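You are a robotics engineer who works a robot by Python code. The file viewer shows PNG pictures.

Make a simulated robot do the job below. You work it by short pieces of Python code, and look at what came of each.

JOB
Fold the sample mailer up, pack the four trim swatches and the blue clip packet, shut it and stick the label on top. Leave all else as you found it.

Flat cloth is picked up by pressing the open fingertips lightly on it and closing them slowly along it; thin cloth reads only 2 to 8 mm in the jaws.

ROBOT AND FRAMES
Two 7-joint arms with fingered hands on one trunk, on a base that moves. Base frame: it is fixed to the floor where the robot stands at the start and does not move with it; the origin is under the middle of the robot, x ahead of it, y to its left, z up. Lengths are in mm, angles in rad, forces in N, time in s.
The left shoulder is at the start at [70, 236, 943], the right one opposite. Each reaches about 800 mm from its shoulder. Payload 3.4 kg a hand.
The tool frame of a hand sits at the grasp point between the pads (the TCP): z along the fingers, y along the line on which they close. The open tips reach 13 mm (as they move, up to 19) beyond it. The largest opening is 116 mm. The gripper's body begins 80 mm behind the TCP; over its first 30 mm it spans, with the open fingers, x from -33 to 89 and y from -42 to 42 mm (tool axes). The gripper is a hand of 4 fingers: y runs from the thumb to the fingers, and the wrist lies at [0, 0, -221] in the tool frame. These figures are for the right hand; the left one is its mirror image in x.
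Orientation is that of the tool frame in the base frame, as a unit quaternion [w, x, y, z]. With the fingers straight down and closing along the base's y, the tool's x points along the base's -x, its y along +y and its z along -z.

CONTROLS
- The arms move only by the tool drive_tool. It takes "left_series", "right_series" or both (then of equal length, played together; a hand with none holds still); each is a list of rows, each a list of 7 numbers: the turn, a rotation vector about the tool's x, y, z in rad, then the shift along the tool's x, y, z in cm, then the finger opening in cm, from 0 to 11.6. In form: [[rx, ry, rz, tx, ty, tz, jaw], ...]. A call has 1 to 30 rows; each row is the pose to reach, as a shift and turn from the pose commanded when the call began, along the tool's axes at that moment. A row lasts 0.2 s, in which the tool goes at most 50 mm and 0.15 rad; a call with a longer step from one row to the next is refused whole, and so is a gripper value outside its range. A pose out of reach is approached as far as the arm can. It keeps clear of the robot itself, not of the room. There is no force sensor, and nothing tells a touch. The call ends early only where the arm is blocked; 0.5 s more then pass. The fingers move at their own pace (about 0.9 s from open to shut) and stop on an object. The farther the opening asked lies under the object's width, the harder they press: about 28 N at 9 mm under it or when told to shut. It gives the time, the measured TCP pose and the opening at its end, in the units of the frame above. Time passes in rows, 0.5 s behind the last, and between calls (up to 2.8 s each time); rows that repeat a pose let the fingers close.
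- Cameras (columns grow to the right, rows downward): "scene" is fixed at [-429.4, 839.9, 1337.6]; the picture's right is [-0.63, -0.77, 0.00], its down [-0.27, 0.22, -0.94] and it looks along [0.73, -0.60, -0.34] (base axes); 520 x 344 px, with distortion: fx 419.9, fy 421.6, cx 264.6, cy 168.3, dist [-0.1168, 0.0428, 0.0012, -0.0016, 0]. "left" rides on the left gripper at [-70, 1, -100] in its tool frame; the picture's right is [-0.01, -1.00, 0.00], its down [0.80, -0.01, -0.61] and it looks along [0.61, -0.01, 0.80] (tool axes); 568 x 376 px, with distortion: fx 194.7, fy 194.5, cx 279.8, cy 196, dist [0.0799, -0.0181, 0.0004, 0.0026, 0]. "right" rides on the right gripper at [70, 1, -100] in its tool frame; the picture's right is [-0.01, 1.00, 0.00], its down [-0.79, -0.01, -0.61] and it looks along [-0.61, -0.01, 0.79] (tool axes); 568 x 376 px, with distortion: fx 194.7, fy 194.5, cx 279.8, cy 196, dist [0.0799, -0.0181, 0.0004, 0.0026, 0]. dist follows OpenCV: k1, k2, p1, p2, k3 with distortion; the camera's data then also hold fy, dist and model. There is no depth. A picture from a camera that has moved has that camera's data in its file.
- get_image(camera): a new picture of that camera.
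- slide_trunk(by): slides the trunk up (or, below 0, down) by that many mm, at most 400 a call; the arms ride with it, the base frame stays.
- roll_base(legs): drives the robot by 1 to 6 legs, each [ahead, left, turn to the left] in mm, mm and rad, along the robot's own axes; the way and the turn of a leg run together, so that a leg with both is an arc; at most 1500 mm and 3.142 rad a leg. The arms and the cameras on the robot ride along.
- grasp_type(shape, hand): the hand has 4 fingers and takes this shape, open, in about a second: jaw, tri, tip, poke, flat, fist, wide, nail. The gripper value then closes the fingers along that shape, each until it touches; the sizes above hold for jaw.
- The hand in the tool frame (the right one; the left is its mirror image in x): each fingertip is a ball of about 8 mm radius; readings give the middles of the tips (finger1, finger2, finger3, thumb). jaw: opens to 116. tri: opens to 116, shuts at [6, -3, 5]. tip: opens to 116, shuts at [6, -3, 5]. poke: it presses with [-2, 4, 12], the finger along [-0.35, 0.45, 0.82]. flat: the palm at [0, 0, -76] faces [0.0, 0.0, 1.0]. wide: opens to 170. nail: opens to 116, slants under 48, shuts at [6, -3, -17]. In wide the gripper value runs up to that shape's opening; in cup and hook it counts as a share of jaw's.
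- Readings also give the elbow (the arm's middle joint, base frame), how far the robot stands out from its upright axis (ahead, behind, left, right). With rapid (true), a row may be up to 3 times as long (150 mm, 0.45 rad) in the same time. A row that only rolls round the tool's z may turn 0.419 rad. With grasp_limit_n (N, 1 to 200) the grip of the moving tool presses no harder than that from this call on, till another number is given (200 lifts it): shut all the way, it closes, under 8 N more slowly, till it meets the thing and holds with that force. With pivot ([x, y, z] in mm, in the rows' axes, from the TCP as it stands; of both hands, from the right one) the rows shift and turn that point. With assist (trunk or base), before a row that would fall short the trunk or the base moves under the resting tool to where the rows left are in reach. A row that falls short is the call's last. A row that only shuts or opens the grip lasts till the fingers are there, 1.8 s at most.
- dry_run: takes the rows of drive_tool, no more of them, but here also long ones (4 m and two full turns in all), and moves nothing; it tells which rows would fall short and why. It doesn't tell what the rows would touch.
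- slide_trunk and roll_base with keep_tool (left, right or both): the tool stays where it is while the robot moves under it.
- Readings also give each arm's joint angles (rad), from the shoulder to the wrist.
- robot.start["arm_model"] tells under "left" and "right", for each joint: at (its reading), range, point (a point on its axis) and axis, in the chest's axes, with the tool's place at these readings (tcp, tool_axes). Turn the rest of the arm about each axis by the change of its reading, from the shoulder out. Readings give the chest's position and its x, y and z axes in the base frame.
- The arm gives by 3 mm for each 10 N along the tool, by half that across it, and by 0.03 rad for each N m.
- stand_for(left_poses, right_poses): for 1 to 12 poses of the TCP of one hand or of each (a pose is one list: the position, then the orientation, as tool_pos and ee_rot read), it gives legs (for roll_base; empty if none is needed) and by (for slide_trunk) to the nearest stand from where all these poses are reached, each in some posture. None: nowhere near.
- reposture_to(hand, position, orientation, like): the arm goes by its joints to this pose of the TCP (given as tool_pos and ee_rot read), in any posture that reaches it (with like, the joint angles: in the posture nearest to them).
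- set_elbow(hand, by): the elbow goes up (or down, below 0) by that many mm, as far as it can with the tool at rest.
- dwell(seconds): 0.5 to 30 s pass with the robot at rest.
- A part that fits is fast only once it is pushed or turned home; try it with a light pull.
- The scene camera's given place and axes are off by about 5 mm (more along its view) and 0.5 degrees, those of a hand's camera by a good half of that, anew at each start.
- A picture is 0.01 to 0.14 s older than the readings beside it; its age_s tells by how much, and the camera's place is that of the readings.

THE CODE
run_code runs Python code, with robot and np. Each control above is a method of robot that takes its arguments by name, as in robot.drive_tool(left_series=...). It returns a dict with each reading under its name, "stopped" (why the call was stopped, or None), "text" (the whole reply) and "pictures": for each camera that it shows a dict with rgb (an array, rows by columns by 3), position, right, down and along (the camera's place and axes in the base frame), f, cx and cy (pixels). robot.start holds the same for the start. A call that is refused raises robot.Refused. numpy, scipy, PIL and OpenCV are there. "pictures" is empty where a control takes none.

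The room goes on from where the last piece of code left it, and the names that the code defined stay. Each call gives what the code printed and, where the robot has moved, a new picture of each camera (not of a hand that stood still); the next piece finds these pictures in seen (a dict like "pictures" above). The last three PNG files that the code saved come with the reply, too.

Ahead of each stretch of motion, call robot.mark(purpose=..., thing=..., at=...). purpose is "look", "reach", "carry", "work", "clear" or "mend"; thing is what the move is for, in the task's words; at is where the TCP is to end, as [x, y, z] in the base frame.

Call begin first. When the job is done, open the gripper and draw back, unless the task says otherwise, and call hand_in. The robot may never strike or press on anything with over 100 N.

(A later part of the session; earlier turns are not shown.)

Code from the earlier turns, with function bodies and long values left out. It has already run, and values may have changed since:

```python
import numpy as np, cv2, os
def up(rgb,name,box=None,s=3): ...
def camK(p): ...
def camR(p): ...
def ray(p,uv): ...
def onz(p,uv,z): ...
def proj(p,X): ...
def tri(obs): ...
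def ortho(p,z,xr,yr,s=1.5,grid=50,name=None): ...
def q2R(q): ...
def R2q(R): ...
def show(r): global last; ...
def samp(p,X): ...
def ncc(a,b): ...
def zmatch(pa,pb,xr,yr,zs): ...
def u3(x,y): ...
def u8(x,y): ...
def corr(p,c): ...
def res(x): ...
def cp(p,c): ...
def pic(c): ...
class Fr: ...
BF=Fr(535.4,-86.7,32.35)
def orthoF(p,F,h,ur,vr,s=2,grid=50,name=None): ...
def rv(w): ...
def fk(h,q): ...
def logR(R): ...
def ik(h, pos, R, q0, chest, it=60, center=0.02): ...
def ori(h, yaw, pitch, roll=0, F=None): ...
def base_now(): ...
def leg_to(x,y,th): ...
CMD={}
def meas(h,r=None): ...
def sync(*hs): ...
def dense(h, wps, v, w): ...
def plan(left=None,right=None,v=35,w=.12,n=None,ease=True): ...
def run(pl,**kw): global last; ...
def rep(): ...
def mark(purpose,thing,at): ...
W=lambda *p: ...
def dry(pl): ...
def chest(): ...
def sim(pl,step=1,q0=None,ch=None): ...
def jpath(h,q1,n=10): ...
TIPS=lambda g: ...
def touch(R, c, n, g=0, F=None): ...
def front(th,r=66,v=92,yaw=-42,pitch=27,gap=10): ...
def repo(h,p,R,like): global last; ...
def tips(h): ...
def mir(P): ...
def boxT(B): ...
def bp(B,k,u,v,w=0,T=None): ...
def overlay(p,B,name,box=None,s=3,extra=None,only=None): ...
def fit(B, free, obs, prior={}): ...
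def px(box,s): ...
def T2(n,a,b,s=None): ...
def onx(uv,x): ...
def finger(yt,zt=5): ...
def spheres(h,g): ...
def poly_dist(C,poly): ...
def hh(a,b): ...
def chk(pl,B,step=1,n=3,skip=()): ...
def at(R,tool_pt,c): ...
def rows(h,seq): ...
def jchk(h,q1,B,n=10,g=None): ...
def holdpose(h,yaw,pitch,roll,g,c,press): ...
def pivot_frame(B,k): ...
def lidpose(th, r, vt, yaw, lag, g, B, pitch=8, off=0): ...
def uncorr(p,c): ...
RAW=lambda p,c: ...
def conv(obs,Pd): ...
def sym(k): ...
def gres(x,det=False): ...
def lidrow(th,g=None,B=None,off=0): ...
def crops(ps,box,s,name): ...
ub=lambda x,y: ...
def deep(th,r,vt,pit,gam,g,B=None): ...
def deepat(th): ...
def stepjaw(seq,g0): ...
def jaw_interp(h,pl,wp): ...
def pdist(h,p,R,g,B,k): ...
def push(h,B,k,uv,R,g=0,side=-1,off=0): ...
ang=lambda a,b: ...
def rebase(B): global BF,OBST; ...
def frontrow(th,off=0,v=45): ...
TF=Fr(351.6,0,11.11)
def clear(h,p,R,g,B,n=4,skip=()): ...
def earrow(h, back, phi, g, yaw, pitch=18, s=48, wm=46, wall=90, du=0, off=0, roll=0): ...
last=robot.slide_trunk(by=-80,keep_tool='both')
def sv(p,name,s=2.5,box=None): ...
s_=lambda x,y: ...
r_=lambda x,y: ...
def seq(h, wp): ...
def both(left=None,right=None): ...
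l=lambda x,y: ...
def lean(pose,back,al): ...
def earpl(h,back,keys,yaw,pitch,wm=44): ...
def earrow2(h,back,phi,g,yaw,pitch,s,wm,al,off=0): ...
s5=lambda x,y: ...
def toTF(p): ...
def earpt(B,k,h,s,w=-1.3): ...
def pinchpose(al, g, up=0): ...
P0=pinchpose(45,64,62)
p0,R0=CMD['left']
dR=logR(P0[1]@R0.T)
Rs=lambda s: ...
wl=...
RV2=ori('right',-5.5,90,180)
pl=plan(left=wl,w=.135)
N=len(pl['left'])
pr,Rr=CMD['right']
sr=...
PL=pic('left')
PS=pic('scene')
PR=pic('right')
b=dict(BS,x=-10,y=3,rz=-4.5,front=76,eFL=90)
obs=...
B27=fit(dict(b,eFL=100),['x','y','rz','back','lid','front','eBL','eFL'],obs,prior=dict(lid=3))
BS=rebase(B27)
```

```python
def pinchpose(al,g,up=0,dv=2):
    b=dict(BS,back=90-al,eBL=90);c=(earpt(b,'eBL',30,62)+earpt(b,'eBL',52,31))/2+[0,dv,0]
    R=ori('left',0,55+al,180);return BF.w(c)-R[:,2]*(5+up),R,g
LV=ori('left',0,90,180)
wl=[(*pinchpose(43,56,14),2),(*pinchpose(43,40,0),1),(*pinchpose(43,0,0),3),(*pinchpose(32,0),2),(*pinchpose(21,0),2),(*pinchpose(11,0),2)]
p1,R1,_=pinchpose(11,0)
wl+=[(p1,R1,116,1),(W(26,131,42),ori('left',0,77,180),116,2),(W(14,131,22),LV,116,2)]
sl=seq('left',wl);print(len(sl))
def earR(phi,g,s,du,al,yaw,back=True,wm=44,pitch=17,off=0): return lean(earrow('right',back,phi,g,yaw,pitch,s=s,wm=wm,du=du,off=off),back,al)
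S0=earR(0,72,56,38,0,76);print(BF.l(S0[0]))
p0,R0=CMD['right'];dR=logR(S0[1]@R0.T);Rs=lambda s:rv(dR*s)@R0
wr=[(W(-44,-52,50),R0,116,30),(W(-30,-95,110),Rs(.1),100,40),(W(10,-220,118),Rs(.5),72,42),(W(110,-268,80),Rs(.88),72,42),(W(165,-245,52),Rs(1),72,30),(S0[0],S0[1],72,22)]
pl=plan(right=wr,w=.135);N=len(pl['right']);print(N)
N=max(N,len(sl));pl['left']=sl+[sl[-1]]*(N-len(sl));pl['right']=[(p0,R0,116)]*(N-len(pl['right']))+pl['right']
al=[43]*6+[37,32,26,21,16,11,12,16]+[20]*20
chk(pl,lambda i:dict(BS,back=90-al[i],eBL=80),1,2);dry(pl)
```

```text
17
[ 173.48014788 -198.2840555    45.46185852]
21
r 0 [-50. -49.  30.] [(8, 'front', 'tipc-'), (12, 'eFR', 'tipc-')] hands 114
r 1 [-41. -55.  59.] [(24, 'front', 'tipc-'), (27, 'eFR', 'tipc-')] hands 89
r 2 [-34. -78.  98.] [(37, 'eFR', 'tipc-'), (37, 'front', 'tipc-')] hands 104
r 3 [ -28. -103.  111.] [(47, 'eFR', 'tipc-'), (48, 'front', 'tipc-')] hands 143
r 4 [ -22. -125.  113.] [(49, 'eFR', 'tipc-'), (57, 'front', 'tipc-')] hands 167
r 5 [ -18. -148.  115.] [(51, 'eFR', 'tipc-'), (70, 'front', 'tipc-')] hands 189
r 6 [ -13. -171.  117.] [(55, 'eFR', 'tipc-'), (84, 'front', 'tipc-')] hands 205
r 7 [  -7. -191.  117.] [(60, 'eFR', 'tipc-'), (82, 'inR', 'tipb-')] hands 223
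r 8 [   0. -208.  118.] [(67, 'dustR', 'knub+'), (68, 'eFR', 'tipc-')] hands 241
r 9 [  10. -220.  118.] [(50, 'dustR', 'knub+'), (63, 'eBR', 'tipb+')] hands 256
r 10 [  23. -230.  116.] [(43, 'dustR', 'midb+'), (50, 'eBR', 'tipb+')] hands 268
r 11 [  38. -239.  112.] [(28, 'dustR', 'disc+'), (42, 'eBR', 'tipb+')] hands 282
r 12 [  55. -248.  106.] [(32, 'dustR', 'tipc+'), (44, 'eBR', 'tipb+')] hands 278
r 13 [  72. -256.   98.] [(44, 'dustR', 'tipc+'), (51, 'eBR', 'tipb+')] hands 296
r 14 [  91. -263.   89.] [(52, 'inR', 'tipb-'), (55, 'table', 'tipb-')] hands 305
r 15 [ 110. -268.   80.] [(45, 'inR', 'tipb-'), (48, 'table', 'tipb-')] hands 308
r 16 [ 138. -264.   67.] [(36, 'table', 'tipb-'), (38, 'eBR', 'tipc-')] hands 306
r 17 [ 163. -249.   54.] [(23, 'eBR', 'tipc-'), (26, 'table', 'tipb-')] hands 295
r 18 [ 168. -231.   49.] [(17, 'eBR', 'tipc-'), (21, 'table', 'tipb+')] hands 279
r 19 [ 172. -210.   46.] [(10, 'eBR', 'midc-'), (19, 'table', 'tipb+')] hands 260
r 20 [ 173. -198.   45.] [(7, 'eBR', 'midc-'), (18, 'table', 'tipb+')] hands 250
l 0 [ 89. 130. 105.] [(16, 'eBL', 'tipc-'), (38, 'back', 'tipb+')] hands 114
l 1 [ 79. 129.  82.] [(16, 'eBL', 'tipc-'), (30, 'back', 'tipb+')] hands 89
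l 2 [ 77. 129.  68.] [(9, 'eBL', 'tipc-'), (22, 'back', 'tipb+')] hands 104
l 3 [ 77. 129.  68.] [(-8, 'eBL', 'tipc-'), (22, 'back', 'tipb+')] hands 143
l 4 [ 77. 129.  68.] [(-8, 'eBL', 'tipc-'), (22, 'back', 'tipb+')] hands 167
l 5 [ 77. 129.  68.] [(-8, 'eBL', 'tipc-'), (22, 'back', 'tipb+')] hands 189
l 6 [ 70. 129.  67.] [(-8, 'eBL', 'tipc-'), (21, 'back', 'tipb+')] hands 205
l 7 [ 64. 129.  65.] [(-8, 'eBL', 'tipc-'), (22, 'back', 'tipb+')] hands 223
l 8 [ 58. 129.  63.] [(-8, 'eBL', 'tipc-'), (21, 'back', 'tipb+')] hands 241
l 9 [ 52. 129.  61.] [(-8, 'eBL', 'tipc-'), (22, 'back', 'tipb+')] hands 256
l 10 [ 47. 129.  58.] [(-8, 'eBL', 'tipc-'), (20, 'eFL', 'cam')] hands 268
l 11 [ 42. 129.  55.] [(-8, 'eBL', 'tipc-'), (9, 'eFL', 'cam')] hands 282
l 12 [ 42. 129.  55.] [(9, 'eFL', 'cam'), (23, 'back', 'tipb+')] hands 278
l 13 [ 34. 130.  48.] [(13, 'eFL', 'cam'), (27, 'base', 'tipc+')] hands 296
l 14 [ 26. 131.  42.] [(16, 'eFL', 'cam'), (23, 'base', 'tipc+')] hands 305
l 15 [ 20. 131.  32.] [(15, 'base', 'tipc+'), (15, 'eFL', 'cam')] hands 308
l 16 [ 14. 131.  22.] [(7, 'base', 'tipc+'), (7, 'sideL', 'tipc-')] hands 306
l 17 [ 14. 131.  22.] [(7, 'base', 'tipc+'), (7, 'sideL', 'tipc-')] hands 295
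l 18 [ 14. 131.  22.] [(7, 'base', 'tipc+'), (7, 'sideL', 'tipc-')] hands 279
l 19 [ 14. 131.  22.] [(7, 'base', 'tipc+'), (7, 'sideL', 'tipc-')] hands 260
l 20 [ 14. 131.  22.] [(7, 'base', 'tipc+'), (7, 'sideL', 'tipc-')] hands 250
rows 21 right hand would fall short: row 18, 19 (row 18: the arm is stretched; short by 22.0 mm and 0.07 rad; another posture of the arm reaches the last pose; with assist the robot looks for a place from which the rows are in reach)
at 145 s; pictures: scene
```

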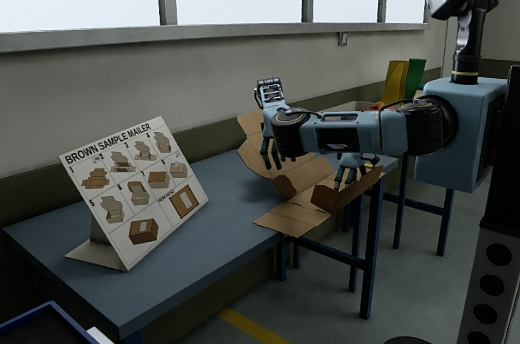

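```python
S0=earR(0,72,58,40,0,68);print(BF.l(S0[0]))
p0,R0=CMD['right'];Ra=ori('right',58,19);dR=logR(Ra@R0.T);Rs=lambda s:rv(dR*s)@R0
wr=[(W(-44,-52,50),R0,116,30),(W(-30,-95,110),Rs(.1),100,40),(W(10,-222,116),Rs(.5),72,42),(W(110,-268,78),Rs(.95),72,42),(W(162,-245,52),ori('right',60,18),72,30),(S0[0],S0[1],72,22)]
pl=plan(right=wr,w=.135);N=len(pl['right']);print(N)
N=max(N,len(sl));pl['left']=sl+[sl[-1]]*(N-len(sl));pl['right']=[(p0,R0,116)]*(N-len(pl['right']))+pl['right']
sim({'right':pl['right']},2)
chk({'right':pl['right']},lambda i:dict(BS,back=90-al[i],eBL=80),2,2);dry(pl)
```

```text
[ 173.68586226 -205.91604176   45.46185852]
23
right 0 [-50. -49.  30.] [ 1.23  0.61 -1.48  2.    1.28 -1.59 -0.21] 0 0.0 d 361.0 elb [-149. -338.  253.]
right 2 [-34. -79.  98.] [ 1.52  0.76 -1.56  2.01  1.61 -1.5  -0.22] 0 0.0 d 359.0 elb [-160. -372.  321.]
right 4 [ -22. -124.  112.] [ 1.48  0.96 -1.49  1.97  1.75 -1.45 -0.27] 0 0.0 d 368.0 elb [-201. -411.  318.]
right 6 [ -14. -168.  115.] [ 1.35  1.12 -1.36  1.9   1.87 -1.41 -0.31] 0 0.0 d 383.0 elb [-240. -435.  306.]
right 8 [  -3. -204.  116.] [ 1.19  1.22 -1.22  1.8   2.   -1.38 -0.33] 0 0.0 d 405.0 elb [-268. -448.  296.]
right 10 [  14. -225.  116.] [ 1.    1.24 -1.04  1.68  2.11 -1.35 -0.29] 0 0.0 d 428.0 elb [-281. -450.  283.]
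right 12 [  35. -239.  111.] [ 0.75  1.2  -0.78  1.58  2.16 -1.32 -0.21] 0 0.0 d 448.0 elb [-287. -447.  258.]
right 14 [  59. -251.  102.] [ 0.48  1.06 -0.43  1.48  2.09 -1.33 -0.08] 0 0.0 d 465.0 elb [-292. -431.  215.]
right 16 [  87. -262.   89.] [ 0.36  0.86 -0.18  1.39  1.95 -1.34  0.06] 0 0.0 d 481.0 elb [-290. -403.  170.]
right 18 [ 123. -267.   72.] [ 0.39  0.68 -0.07  1.24  1.84 -1.33  0.14] 0 0.0 d 503.0 elb [-271. -371.  144.]
right 20 [ 165. -237.   50.] [ 0.56  0.52 -0.1   0.98  1.74 -1.34  0.07] 0 0.0 d 536.0 elb [-226. -334.  143.]
right 22 [ 174. -206.   45.] [ 0.69  0.44 -0.15  0.79  1.72 -1.42 -0.03] 0 0.0 d 555.0 elb [-194. -316.  158.]
r 0 [-50. -49.  30.] [(8, 'front', 'tipc-'), (12, 'eFR', 'tipc-')] hands 127
r 2 [-34. -79.  98.] [(36, 'eFR', 'tipc-'), (37, 'front', 'tipc-')] hands 120
r 4 [ -22. -124.  112.] [(47, 'eFR', 'tipc-'), (54, 'front', 'tipc-')] hands 157
r 6 [ -14. -168.  115.] [(50, 'eFR', 'tipc-'), (77, 'front', 'tipc-')] hands 201
r 8 [  -3. -204.  116.] [(60, 'eFR', 'tipc-'), (74, 'dustR', 'knub+')] hands 235
r 10 [  14. -225.  116.] [(50, 'dustR', 'midb+'), (57, 'eBR', 'tipb+')] hands 255
r 12 [  35. -239.  111.] [(33, 'dustR', 'tipc+'), (50, 'eBR', 'tipb+')] hands 275
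r 14 [  59. -251.  102.] [(49, 'dustR', 'tipc+'), (57, 'eBR', 'tipb+')] hands 299
r 16 [  87. -262.   89.] [(53, 'inR', 'tipb-'), (55, 'table', 'tipb-')] hands 304
r 18 [ 123. -267.   72.] [(33, 'eBR', 'tipc-'), (40, 'inR', 'tipb-')] hands 305
r 20 [ 165. -237.   50.] [(15, 'eBR', 'disc-'), (23, 'table', 'tipb+')] hands 283
r 22 [ 174. -206.   45.] [(7, 'eBR', 'midc-'), (18, 'table', 'tipb+')] hands 259
rows 23 every row is in reach
at 145 s; pictures: scene
```

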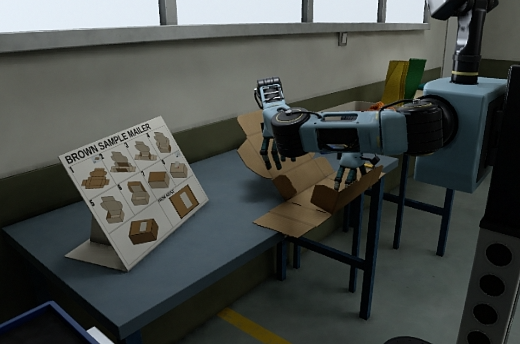

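```python
restR=pl['right'][19:];pl={h:s[:19] for h,s in pl.items()}
mark('work','sample mailer',pl['left'][-1][0]);run(pl)
PL=pic('left');PS=pic('scene');PR=pic('right')
b=dict(BS,back=70,eBL=75)
overlay(PL,b,'l.png',None,2.5);overlay(PS,b,'s.png',(200,70,400,250),5);overlay(PR,b,'r.png',None,2.5)
```

```text
t 150.3
left F [ 13.9 131.9  20.9] err [-0.1  0.9 -1.1] rot [0.002 0.004 0.   ] gap 114.7 q [ 1.16  0.64 -1.36  1.83  1.24 -1.61 -0.37] elb [-122.  407.  241.]
right F [ 124.6 -266.4   73.1] err [1.4 0.8 1.2] rot [-0.002 -0.004 -0.004] gap 71.4 q [ 0.62  1.04 -0.76  1.26  2.45 -1.02 -0.05] elb [-275. -425.  215.]
at 150 s; pictures: scene, right, left, l.png, s.png, r.png
```

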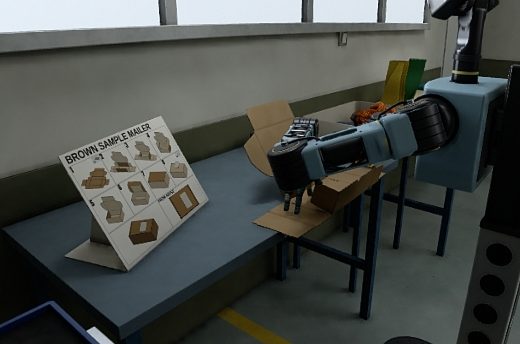

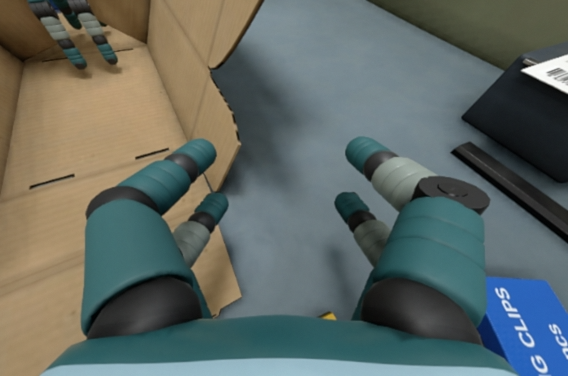

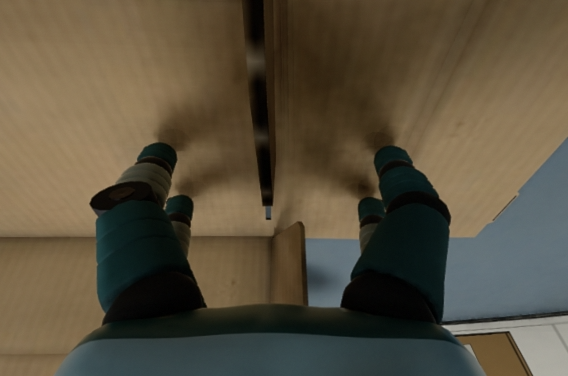

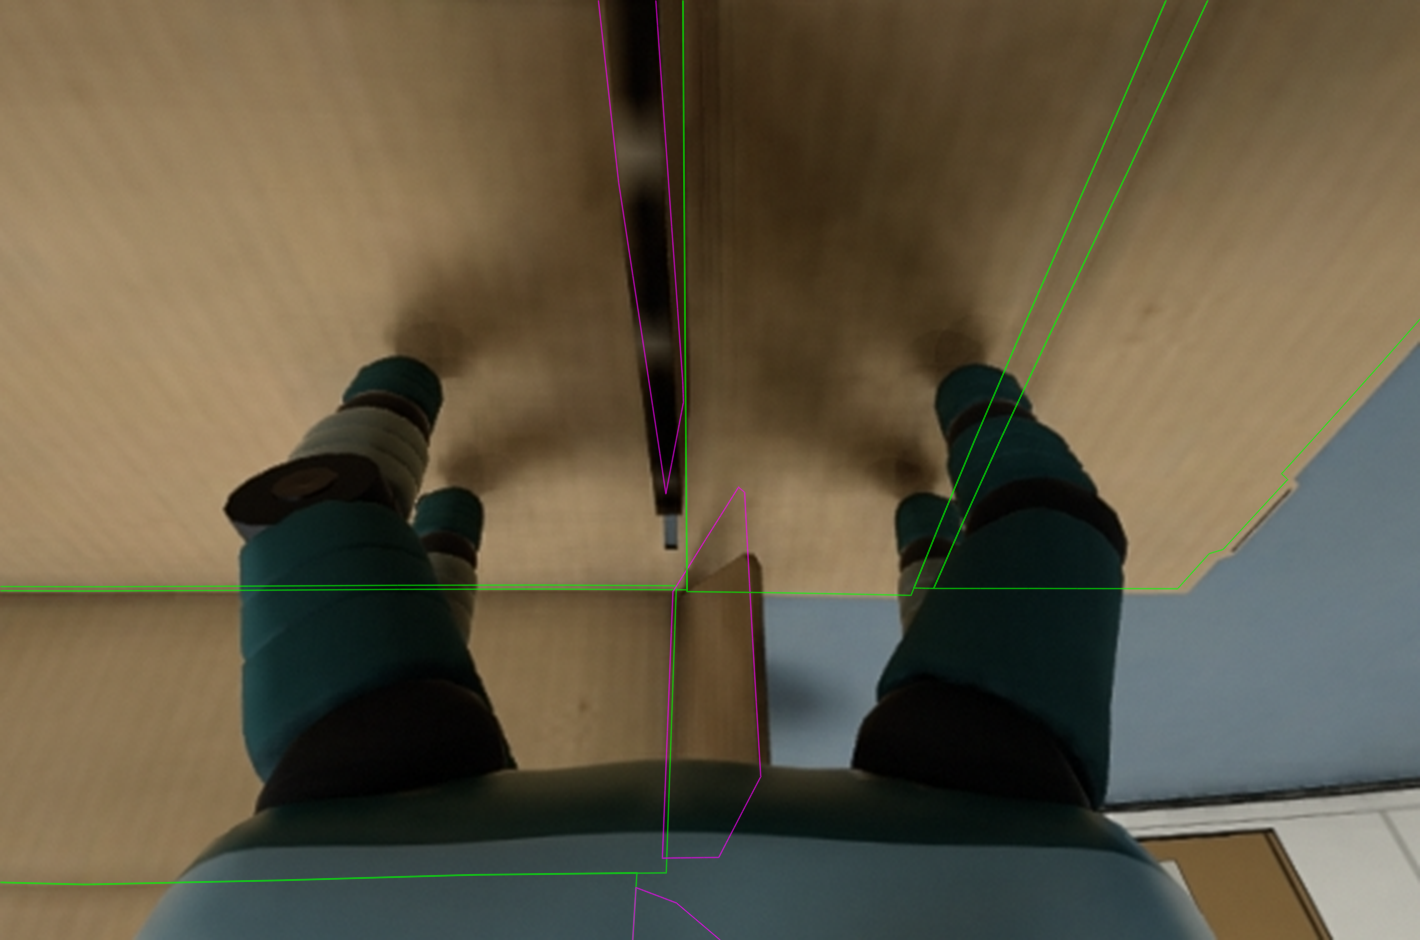

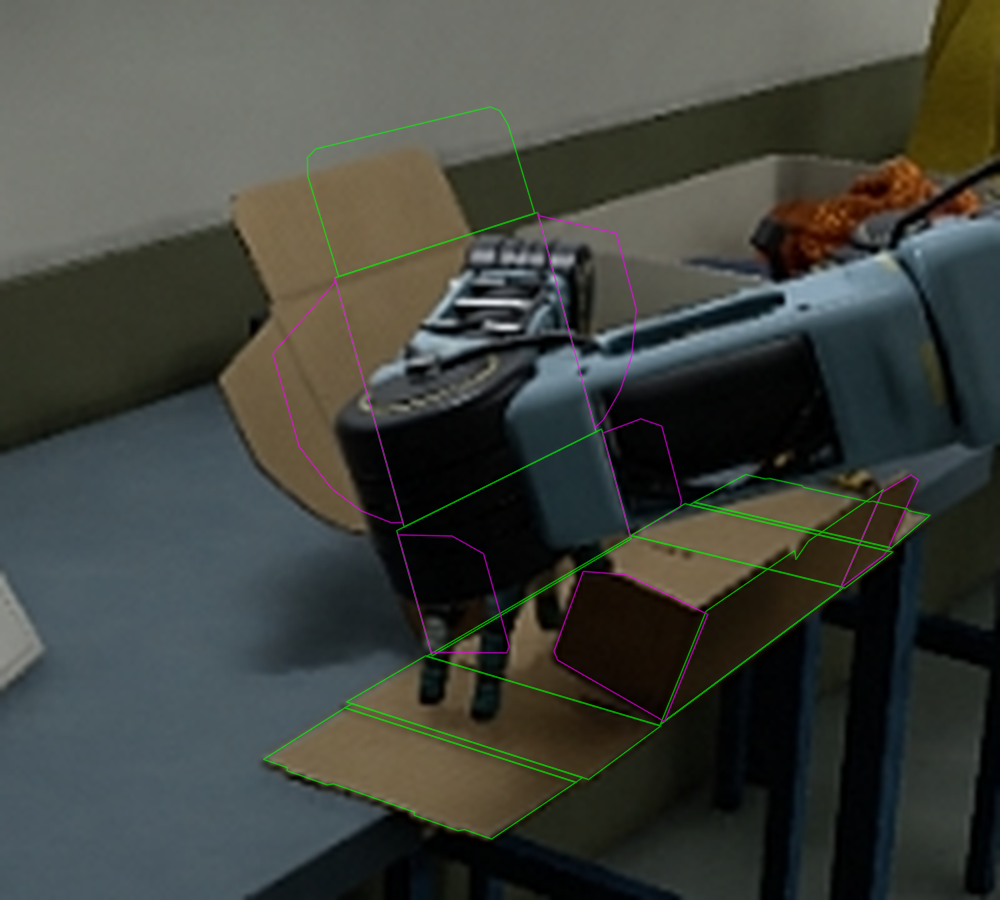

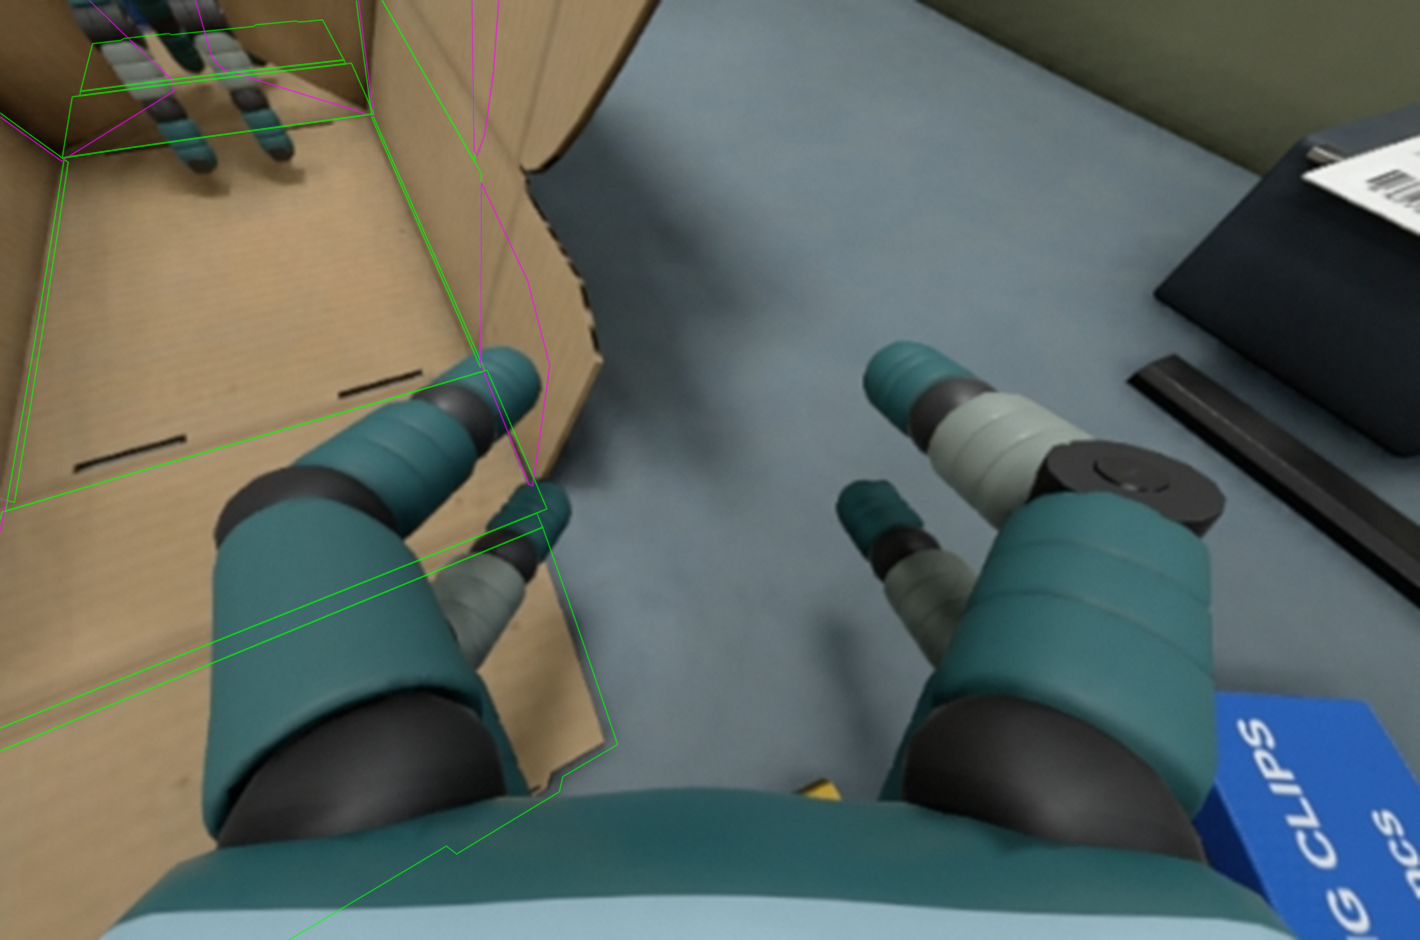

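```python
sync('left')
pl=both(left=[(W(35,138,23),LV,116,2),(W(34,138,18.5),LV,116,1),(W(12,138,13),LV,116,3),(W(11,138,3.5),LV,116,2)])
mark('work','sample mailer',pl['left'][-1][0]);run(pl)
PL=pic('left');PS=pic('scene');PR=pic('right')
overlay(PL,b,'l.png',None,2.5);overlay(PS,b,'s.png',(200,70,400,250),5);overlay(PR,b,'r.png',None,2.5)
```

```text
t 152.5
left F [ 11.6 137.8  11. ] err [ 0.6 -0.2  7.5] rot [-0.003 -0.01  -0.004] gap 115.5 q [ 1.13  0.66 -1.37  1.85  1.21 -1.58 -0.38] elb [-128.  411.  237.]
right F [ 124.1 -266.7   73.1] err [0.8 0.5 1.2] rot [-0.001 -0.005 -0.003] gap 71.4 q [ 0.62  1.04 -0.76  1.26  2.45 -1.02 -0.05] elb [-275. -426.  215.]
at 153 s; pictures: scene, left, l.png, s.png, r.png
```

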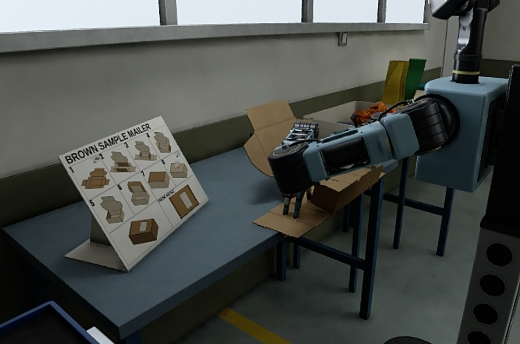

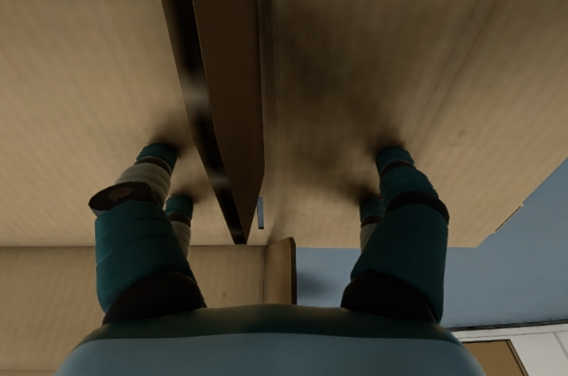

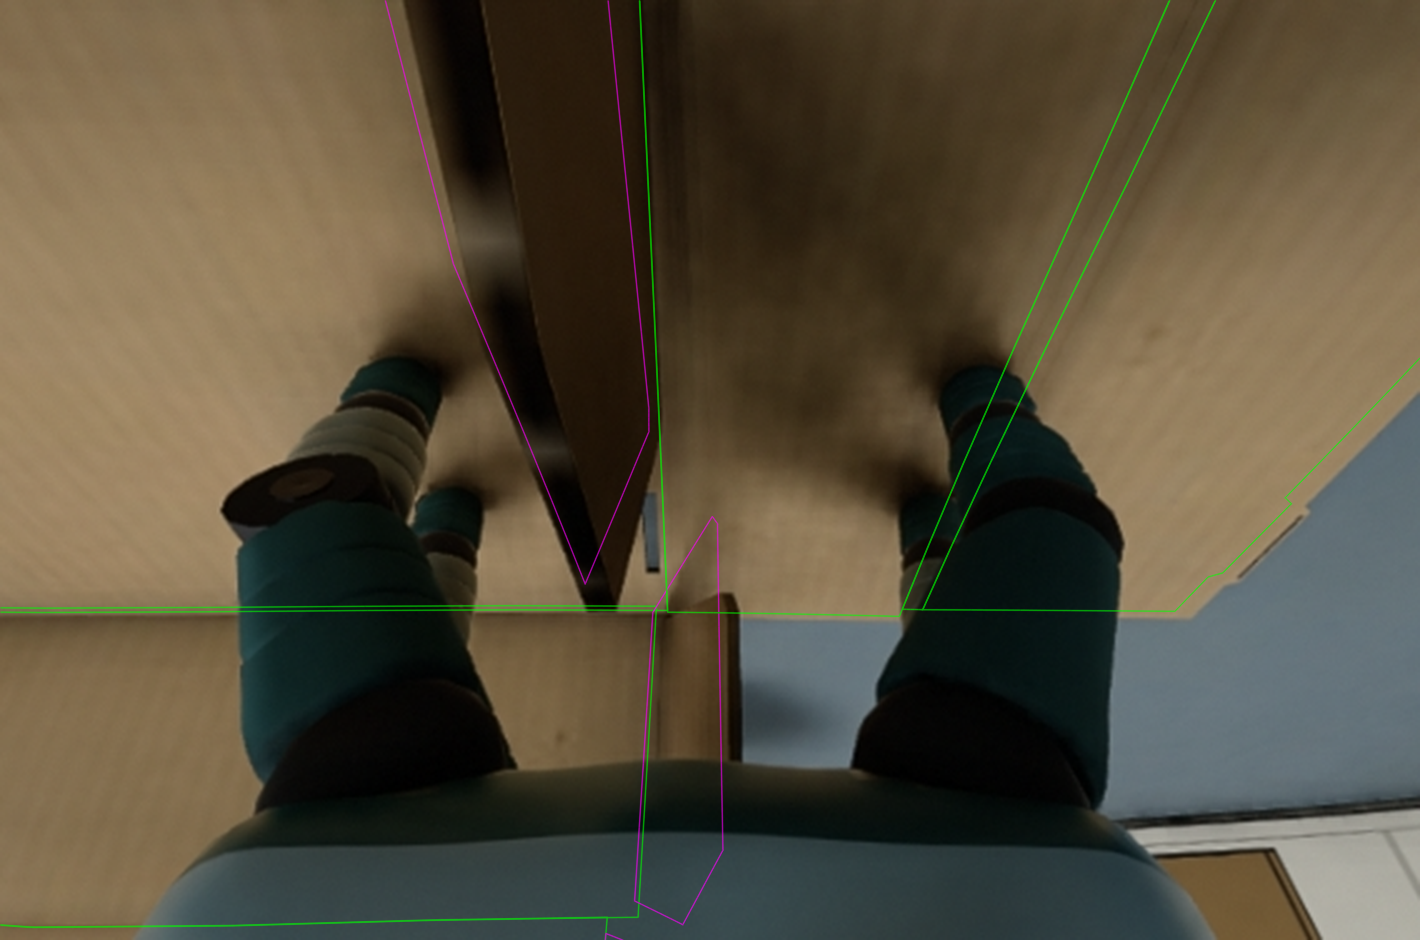

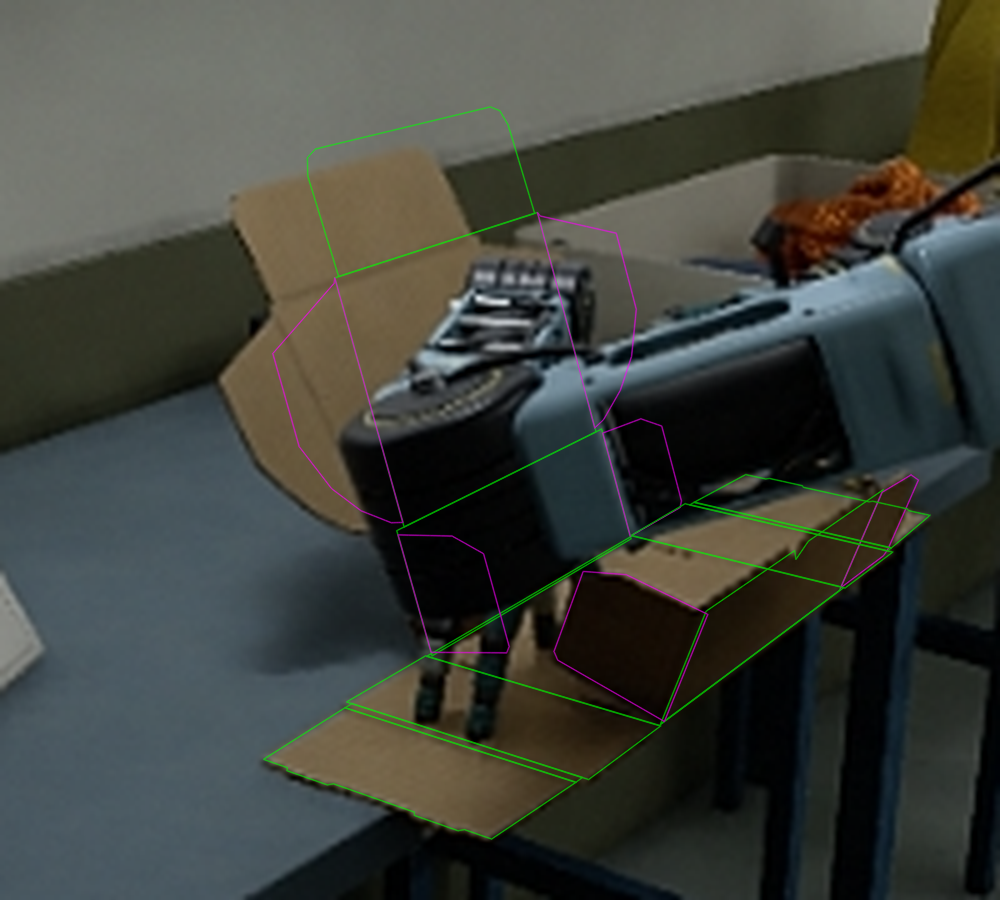

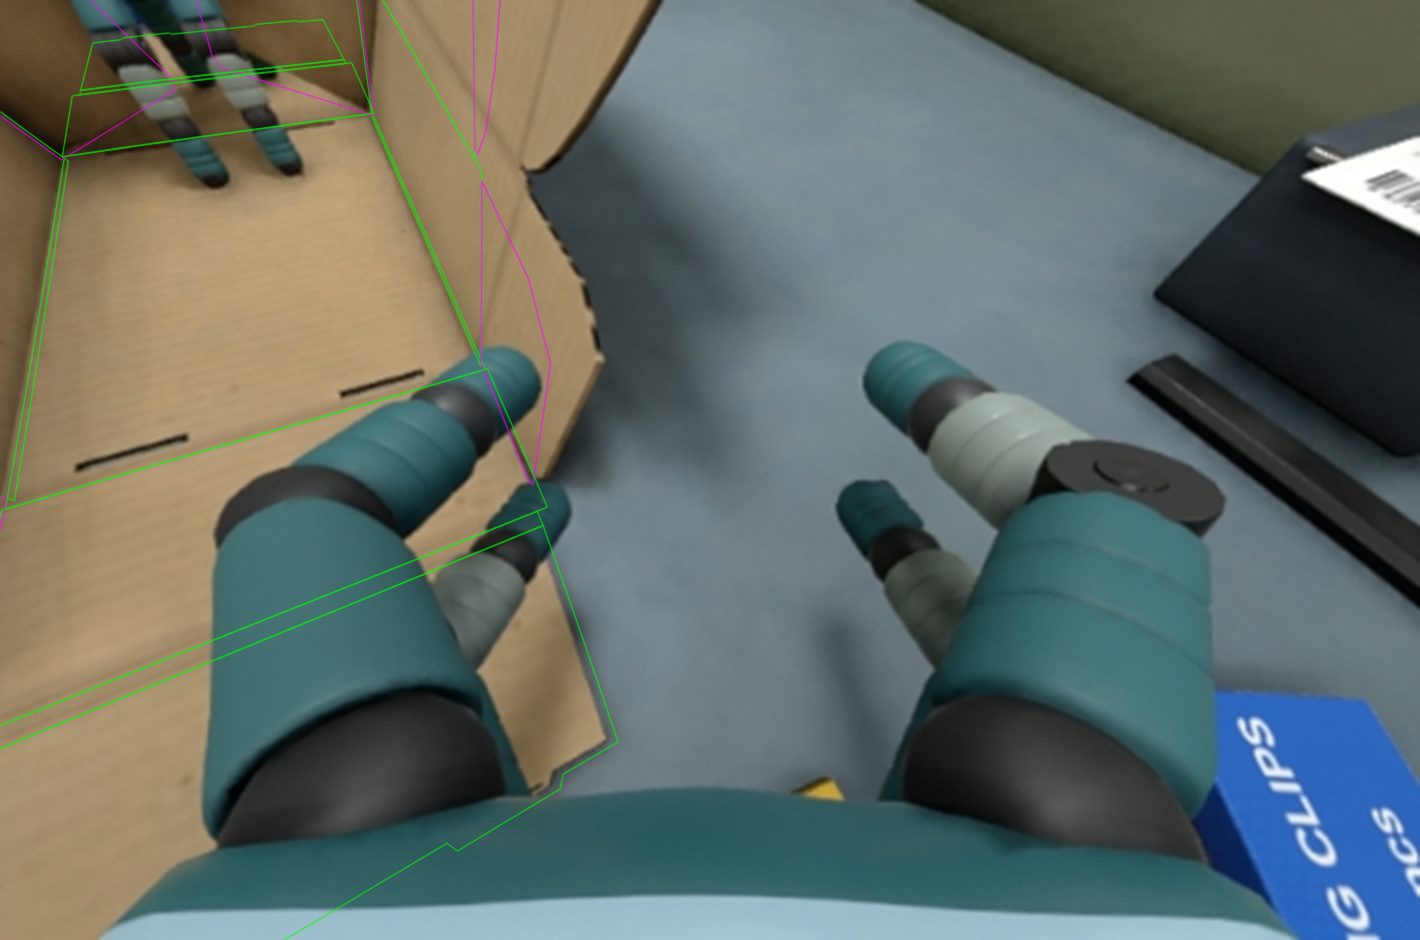

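```python
obs=[(PR,('base',27,-124.5,0),r_(342,394)),(PR,('base',60,-124.5,0),r_(424,371)),(PR,('base',-27,-124.5,0),r_(188,438)),(PR,('base',-60,-124.5,0),r_(77,469)),(PR,('inR',76,-302,0),r_(608,741)),(PR,('base',82,127,0),r_(373,114)),
(PR,('eBR',146,-205,-1.3),r_(601,358)),(PR,('back',164,-123,0),r_(528,173)),(PS,('tuck',400,108,0),s5(234,195)),(PS,('tuck',400,-108,0),s5(426,148)),(PS,('inL',76,302,0),s5(263,764)),(PS,('inL',-76,302,0),s5(484,838))]
B28=fit(dict(BS,back=56),['x','y','rz','back','lid','eBR'],obs,prior=dict(lid=3,eBR=3))
BS=rebase(B28);sync('right')
keys=[(0,66,56,54,0,62,38),(0,70,58,28,0,70,38),(20,72,58,10,2,76,40),(45,76,60,4,5,80,44),(70,80,62,0,9,86,44),(90,80,62,0,12,90,40),(104,72,61,0,12,90,38),(120,58,57,0,12,84,38),(138,42,54,0,12,78,38),(152,30,54,0,12,74,38),(164,20,54,0,12,72,38)]
wall=[56,70,82,84,81,78,78,78,78,78,78]
K=[earR(phi,g,s,du,al,yaw,wm=wm,pitch=11) for phi,g,s,du,al,yaw,wm in keys]
q=np.array(last['right_joint angles'])
for (p,R,g),k,wa in zip(K,keys,wall):
    q,e,a,Pj=ik('right',p,R,q,chest());T=BF.l(TIPS(g)@R.T+p)
    print(k[0],BF.l(p).round(0),T[T[:,0].argsort()].round(0).astype(int).tolist(),clear('right',p,R,g,dict(BS,back=wa,eBR=k[0]),4),round(e),np.linalg.norm(Pj[5]-Pj[1]).round(),q[5].round(2))
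```

```text
{'x': -1.5, 'y': 2.5, 'rz': -0.2, 'back': 56.5, 'lid': 1.7, 'eBR': -1.9} res [0.5 0.5 0.1 0.9 0.9 0.9 2.8 2.9 0.6 0.9 0.7 1. ]
frame [ 403.8 -104.2  802. ] 13.5
0 [ 182. -207.   39.] [[147, -186, 19], [150, -180, 57], [219, -225, 19], [222, -218, 57]] [(1, 'eBR', 'midc-'), (12, 'table', 'tipb+'), (21, 'gold', 'wrist'), (27, 'sideR', 'knub-')] 0 551.0 -1.31
0 [ 161. -204.   39.] [[121, -188, 19], [123, -182, 57], [201, -218, 19], [204, -211, 57]] [(-8, 'eBR', 'midc-'), (12, 'table', 'tipb+'), (17, 'inR', 'knub-'), (19, 'topR', 'knub-')] 0 560.0 -1.49
20 [ 125. -200.   39.] [[82, -188, 21], [85, -181, 59], [168, -210, 18], [171, -203, 56]] [(0, 'eBR', 'midc-'), (11, 'sideR', 'tipb-'), (11, 'table', 'tipb+'), (15, 'topR', 'midb-')] 0 550.0 -1.55
45 [ 101. -190.   43.] [[55, -181, 28], [59, -174, 65], [145, -197, 20], [149, -190, 57]] [(3, 'eBR', 'tipc-'), (12, 'table', 'tipb+'), (18, 'sideR', 'tipb-'), (23, 'topR', 'midb-')] 0 540.0 -1.57
70 [  84. -168.   45.] [[34, -164, 33], [40, -156, 70], [128, -170, 18], [134, -163, 55]] [(0, 'eBR', 'tipc-'), (11, 'table', 'tipb+'), (23, 'sideR', 'tipb-'), (28, 'gold', 'wrist')] 0 539.0 -1.62
90 [  78. -145.   43.] [[27, -144, 34], [35, -136, 70], [121, -144, 14], [129, -136, 50]] [(0, 'eBR', 'tipc-'), (6, 'table', 'tipb+'), (22, 'gold', 'wrist'), (23, 'sideR', 'tipb-')] 0 544.0 -1.65
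104 [  73. -130.   42.] [[26, -128, 32], [34, -121, 68], [112, -128, 13], [120, -121, 50]] [(0, 'eBR', 'tipc-'), (6, 'table', 'tipb+'), (13, 'dustR', 'cam'), (18, 'back', 'tipc+')] 0 536.0 -1.61
120 [  72. -118.   42.] [[32, -113, 30], [41, -106, 67], [104, -121, 15], [113, -114, 51]] [(-1, 'eBR', 'tipc-'), (6, 'dustR', 'cam'), (7, 'table', 'tipb+'), (10, 'back', 'tipb+')] 0 511.0 -1.48
138 [  74. -106.   42.] [[42, -99, 28], [51, -92, 64], [98, -111, 16], [107, -104, 53]] [(-1, 'eBR', 'tipc-'), (3, 'back', 'tipb+'), (3, 'dustR', 'cam'), (9, 'table', 'tipb+')] 0 487.0 -1.36
152 [ 76. -96.  41.] [[51, -88, 26], [61, -81, 62], [94, -101, 17], [104, -94, 53]] [(-1, 'back', 'tipb+'), (-1, 'eBR', 'tipc-'), (4, 'dustR', 'cam'), (9, 'table', 'tipb+')] 0 473.0 -1.28
164 [ 81. -88.  40.] [[61, -82, 24], [71, -75, 60], [94, -93, 17], [104, -86, 53]] [(-1, 'back', 'tipb+'), (-1, 'eBR', 'tipc-'), (3, 'dustR', 'cam'), (9, 'table', 'tipb+')] 0 469.0 -1.24
at 153 s; pictures: none, as the robot has not moved
```

```python
wr=[(W(172,-250,52),ori('right',58,15),66,2),(*K[0],2),(*K[1],2),(*K[2],2),(*K[3],2),(*K[4],2)]
pl=both(right=wr);chk({'right':pl['right'][:4]},BS,1,2)
if dry(pl):
    mark('work','sample mailer',K[4][0]);run(pl)
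    PL=pic('left');PS=pic('scene');PR=pic('right');b=dict(BS,back=81,eBR=70)
    overlay(PL,b,'l.png',None,2.5);overlay(PR,b,'r.png',None,2.5)
```

```text
r 0 [ 149. -259.   63.] [(27, 'eBR', 'tipc-'), (34, 'table', 'tipb-')] hands 301
r 1 [ 172. -250.   52.] [(23, 'eBR', 'tipc-'), (25, 'table', 'tipb+')] hands 299
r 2 [ 177. -228.   45.] [(12, 'eBR', 'disc-'), (18, 'table', 'tipb+')] hands 281
r 3 [ 182. -207.   39.] [(0, 'eBR', 'midc-'), (12, 'table', 'tipb+')] hands 264
rows 12 every row is in reach
t 156.5
left F [ 12.1 135.4  11.2] err [ 0.1 -0.1  7.7] rot [-0.001 -0.01  -0.005] gap 115.6 q [ 1.13  0.66 -1.37  1.85  1.22 -1.59 -0.38] elb [-128.  408.  237.]
right F [  82.7 -167.2   43.7] err [-1.2  1.1 -1.5] rot [ 0.009 -0.002  0.005] gap 81.1 q [ 0.74  0.72 -0.86  0.96  2.44 -1.45 -0.09] elb [-218. -370.  181.]
at 156 s; pictures: scene, right, l.png, r.png
```

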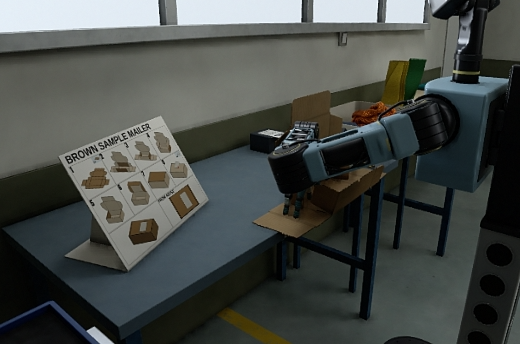

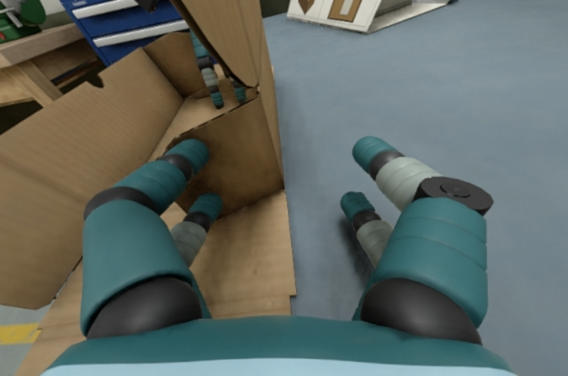

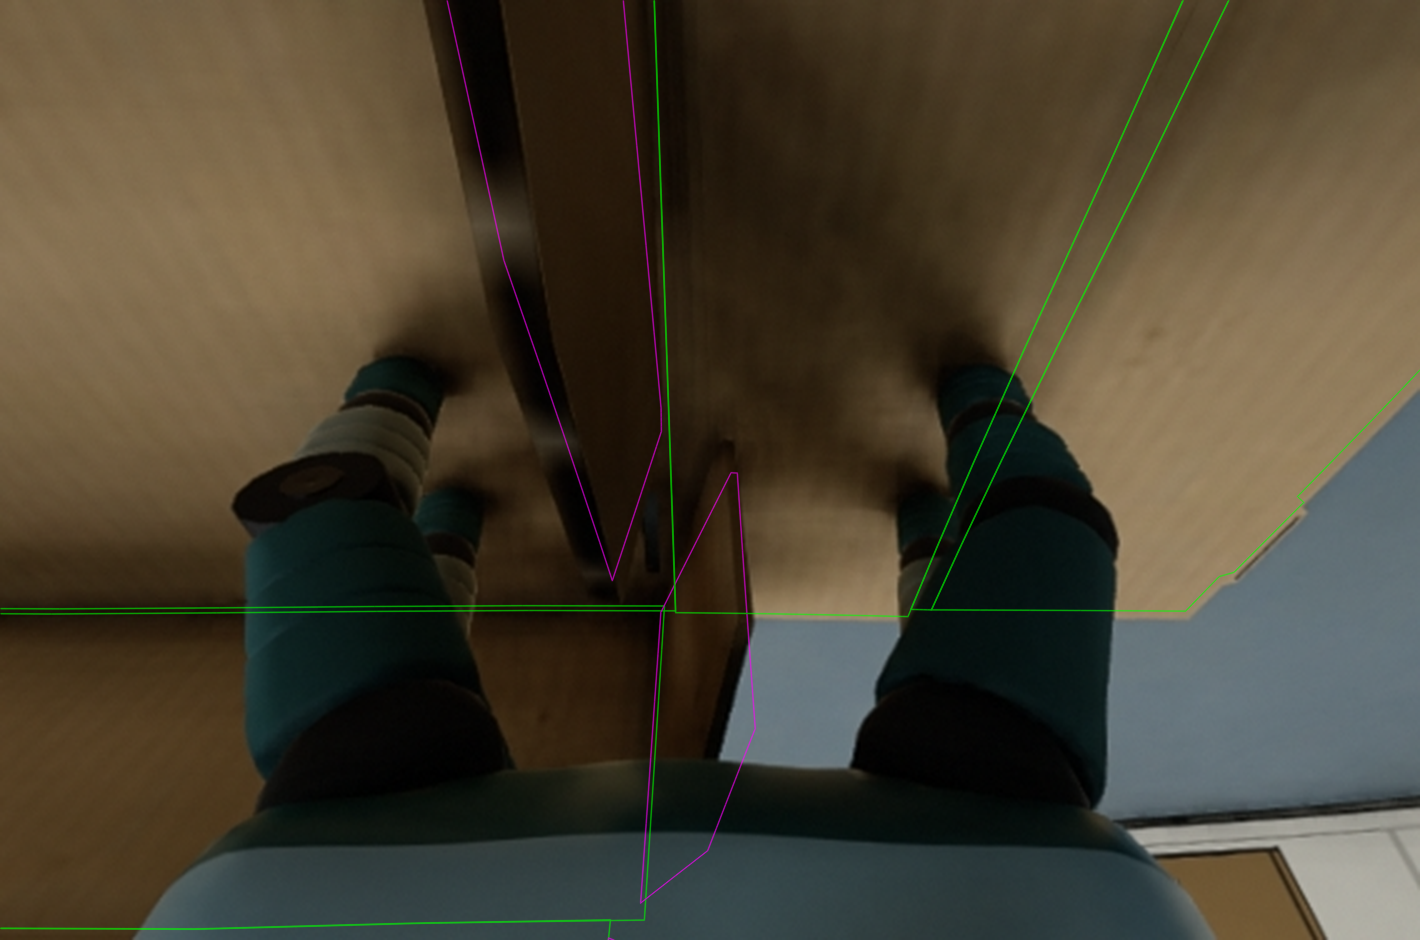

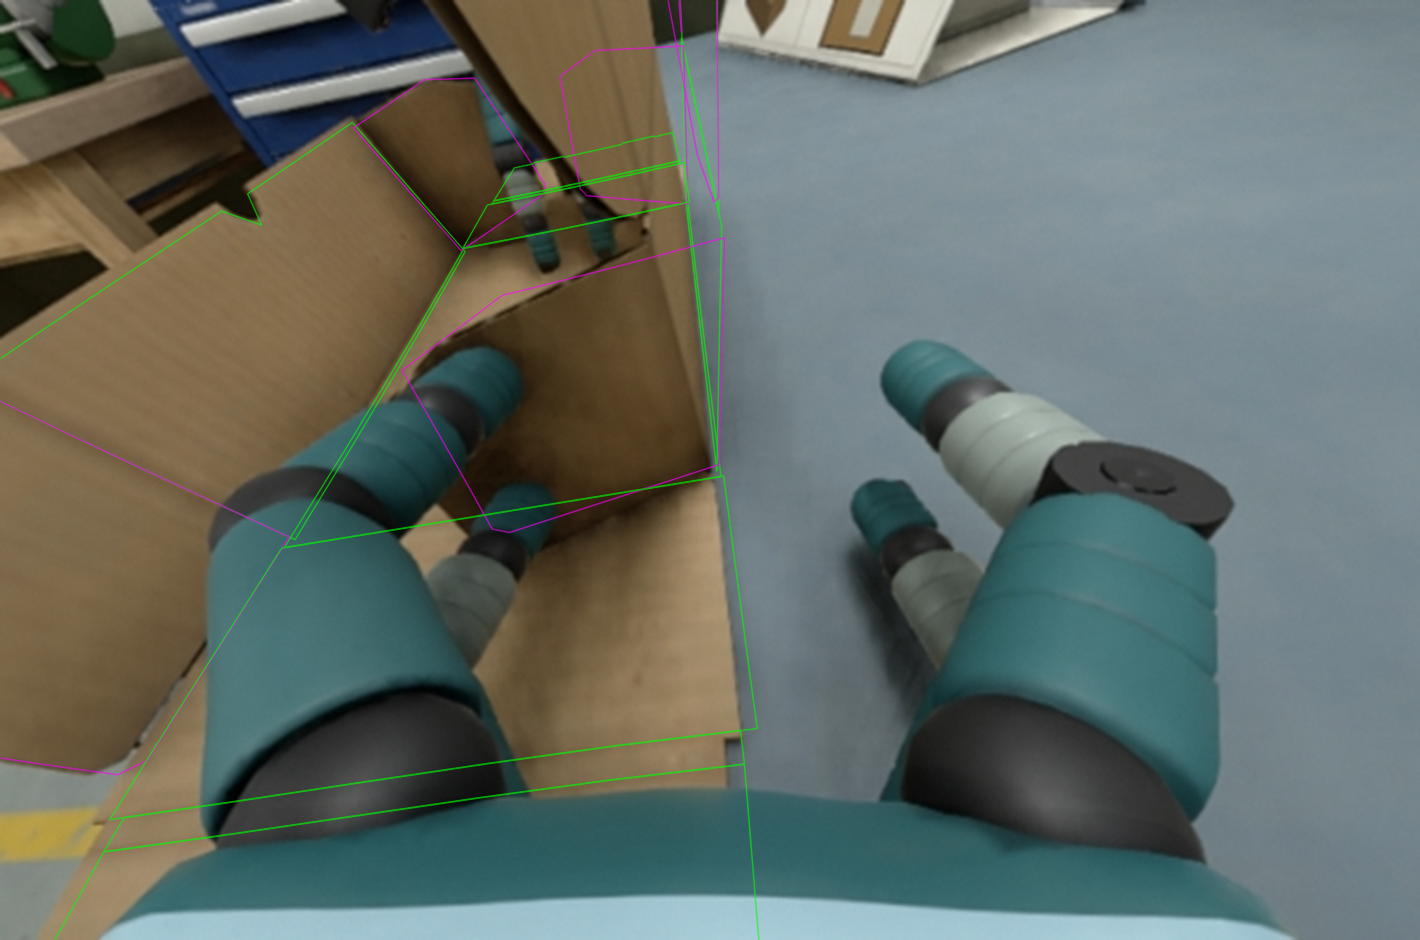

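```python
sh=BF.R@np.array([-2.5,0,0])
wr=[(K[i][0]+sh,K[i][1],K[i][2],n) for i,n in((5,2),(6,1),(7,2),(8,2),(9,2),(10,2),(10,2))]
pl=both(right=wr)
if dry(pl):
    mark('work','sample mailer',wr[-1][0]);run(pl,grasp_limit_n=9)
    PL=pic('left');PS=pic('scene');PR=pic('right');b=dict(BS,back=79,eBR=164)
    overlay(PR,b,'r.png',None,2.5);print(tips('right'))
```

```text
rows 13 every row is in reach
t 159.7
left F [ 12.7 136.2  11. ] err [0.7 0.6 7.5] rot [-0.001 -0.008 -0.009] gap 114.5 q [ 1.13  0.66 -1.37  1.85  1.21 -1.58 -0.39] elb [-127.  407.  238.]
right F [ 78.  -88.   38.5] err [-0.7  0.4 -1.5] rot [ 0.004 -0.002  0.   ] gap 19.5 q [ 0.56  0.84 -0.88  1.48  2.39 -0.85  0.15] elb [-258. -394.  173.]
[[ 96.7 -85.3  53.6]
 [ 89.3 -92.8  15.4]
 [ 64.  -85.   21.4]
 [ 67.7 -76.1  58.5]]
at 160 s; pictures: scene, right, r.png
```

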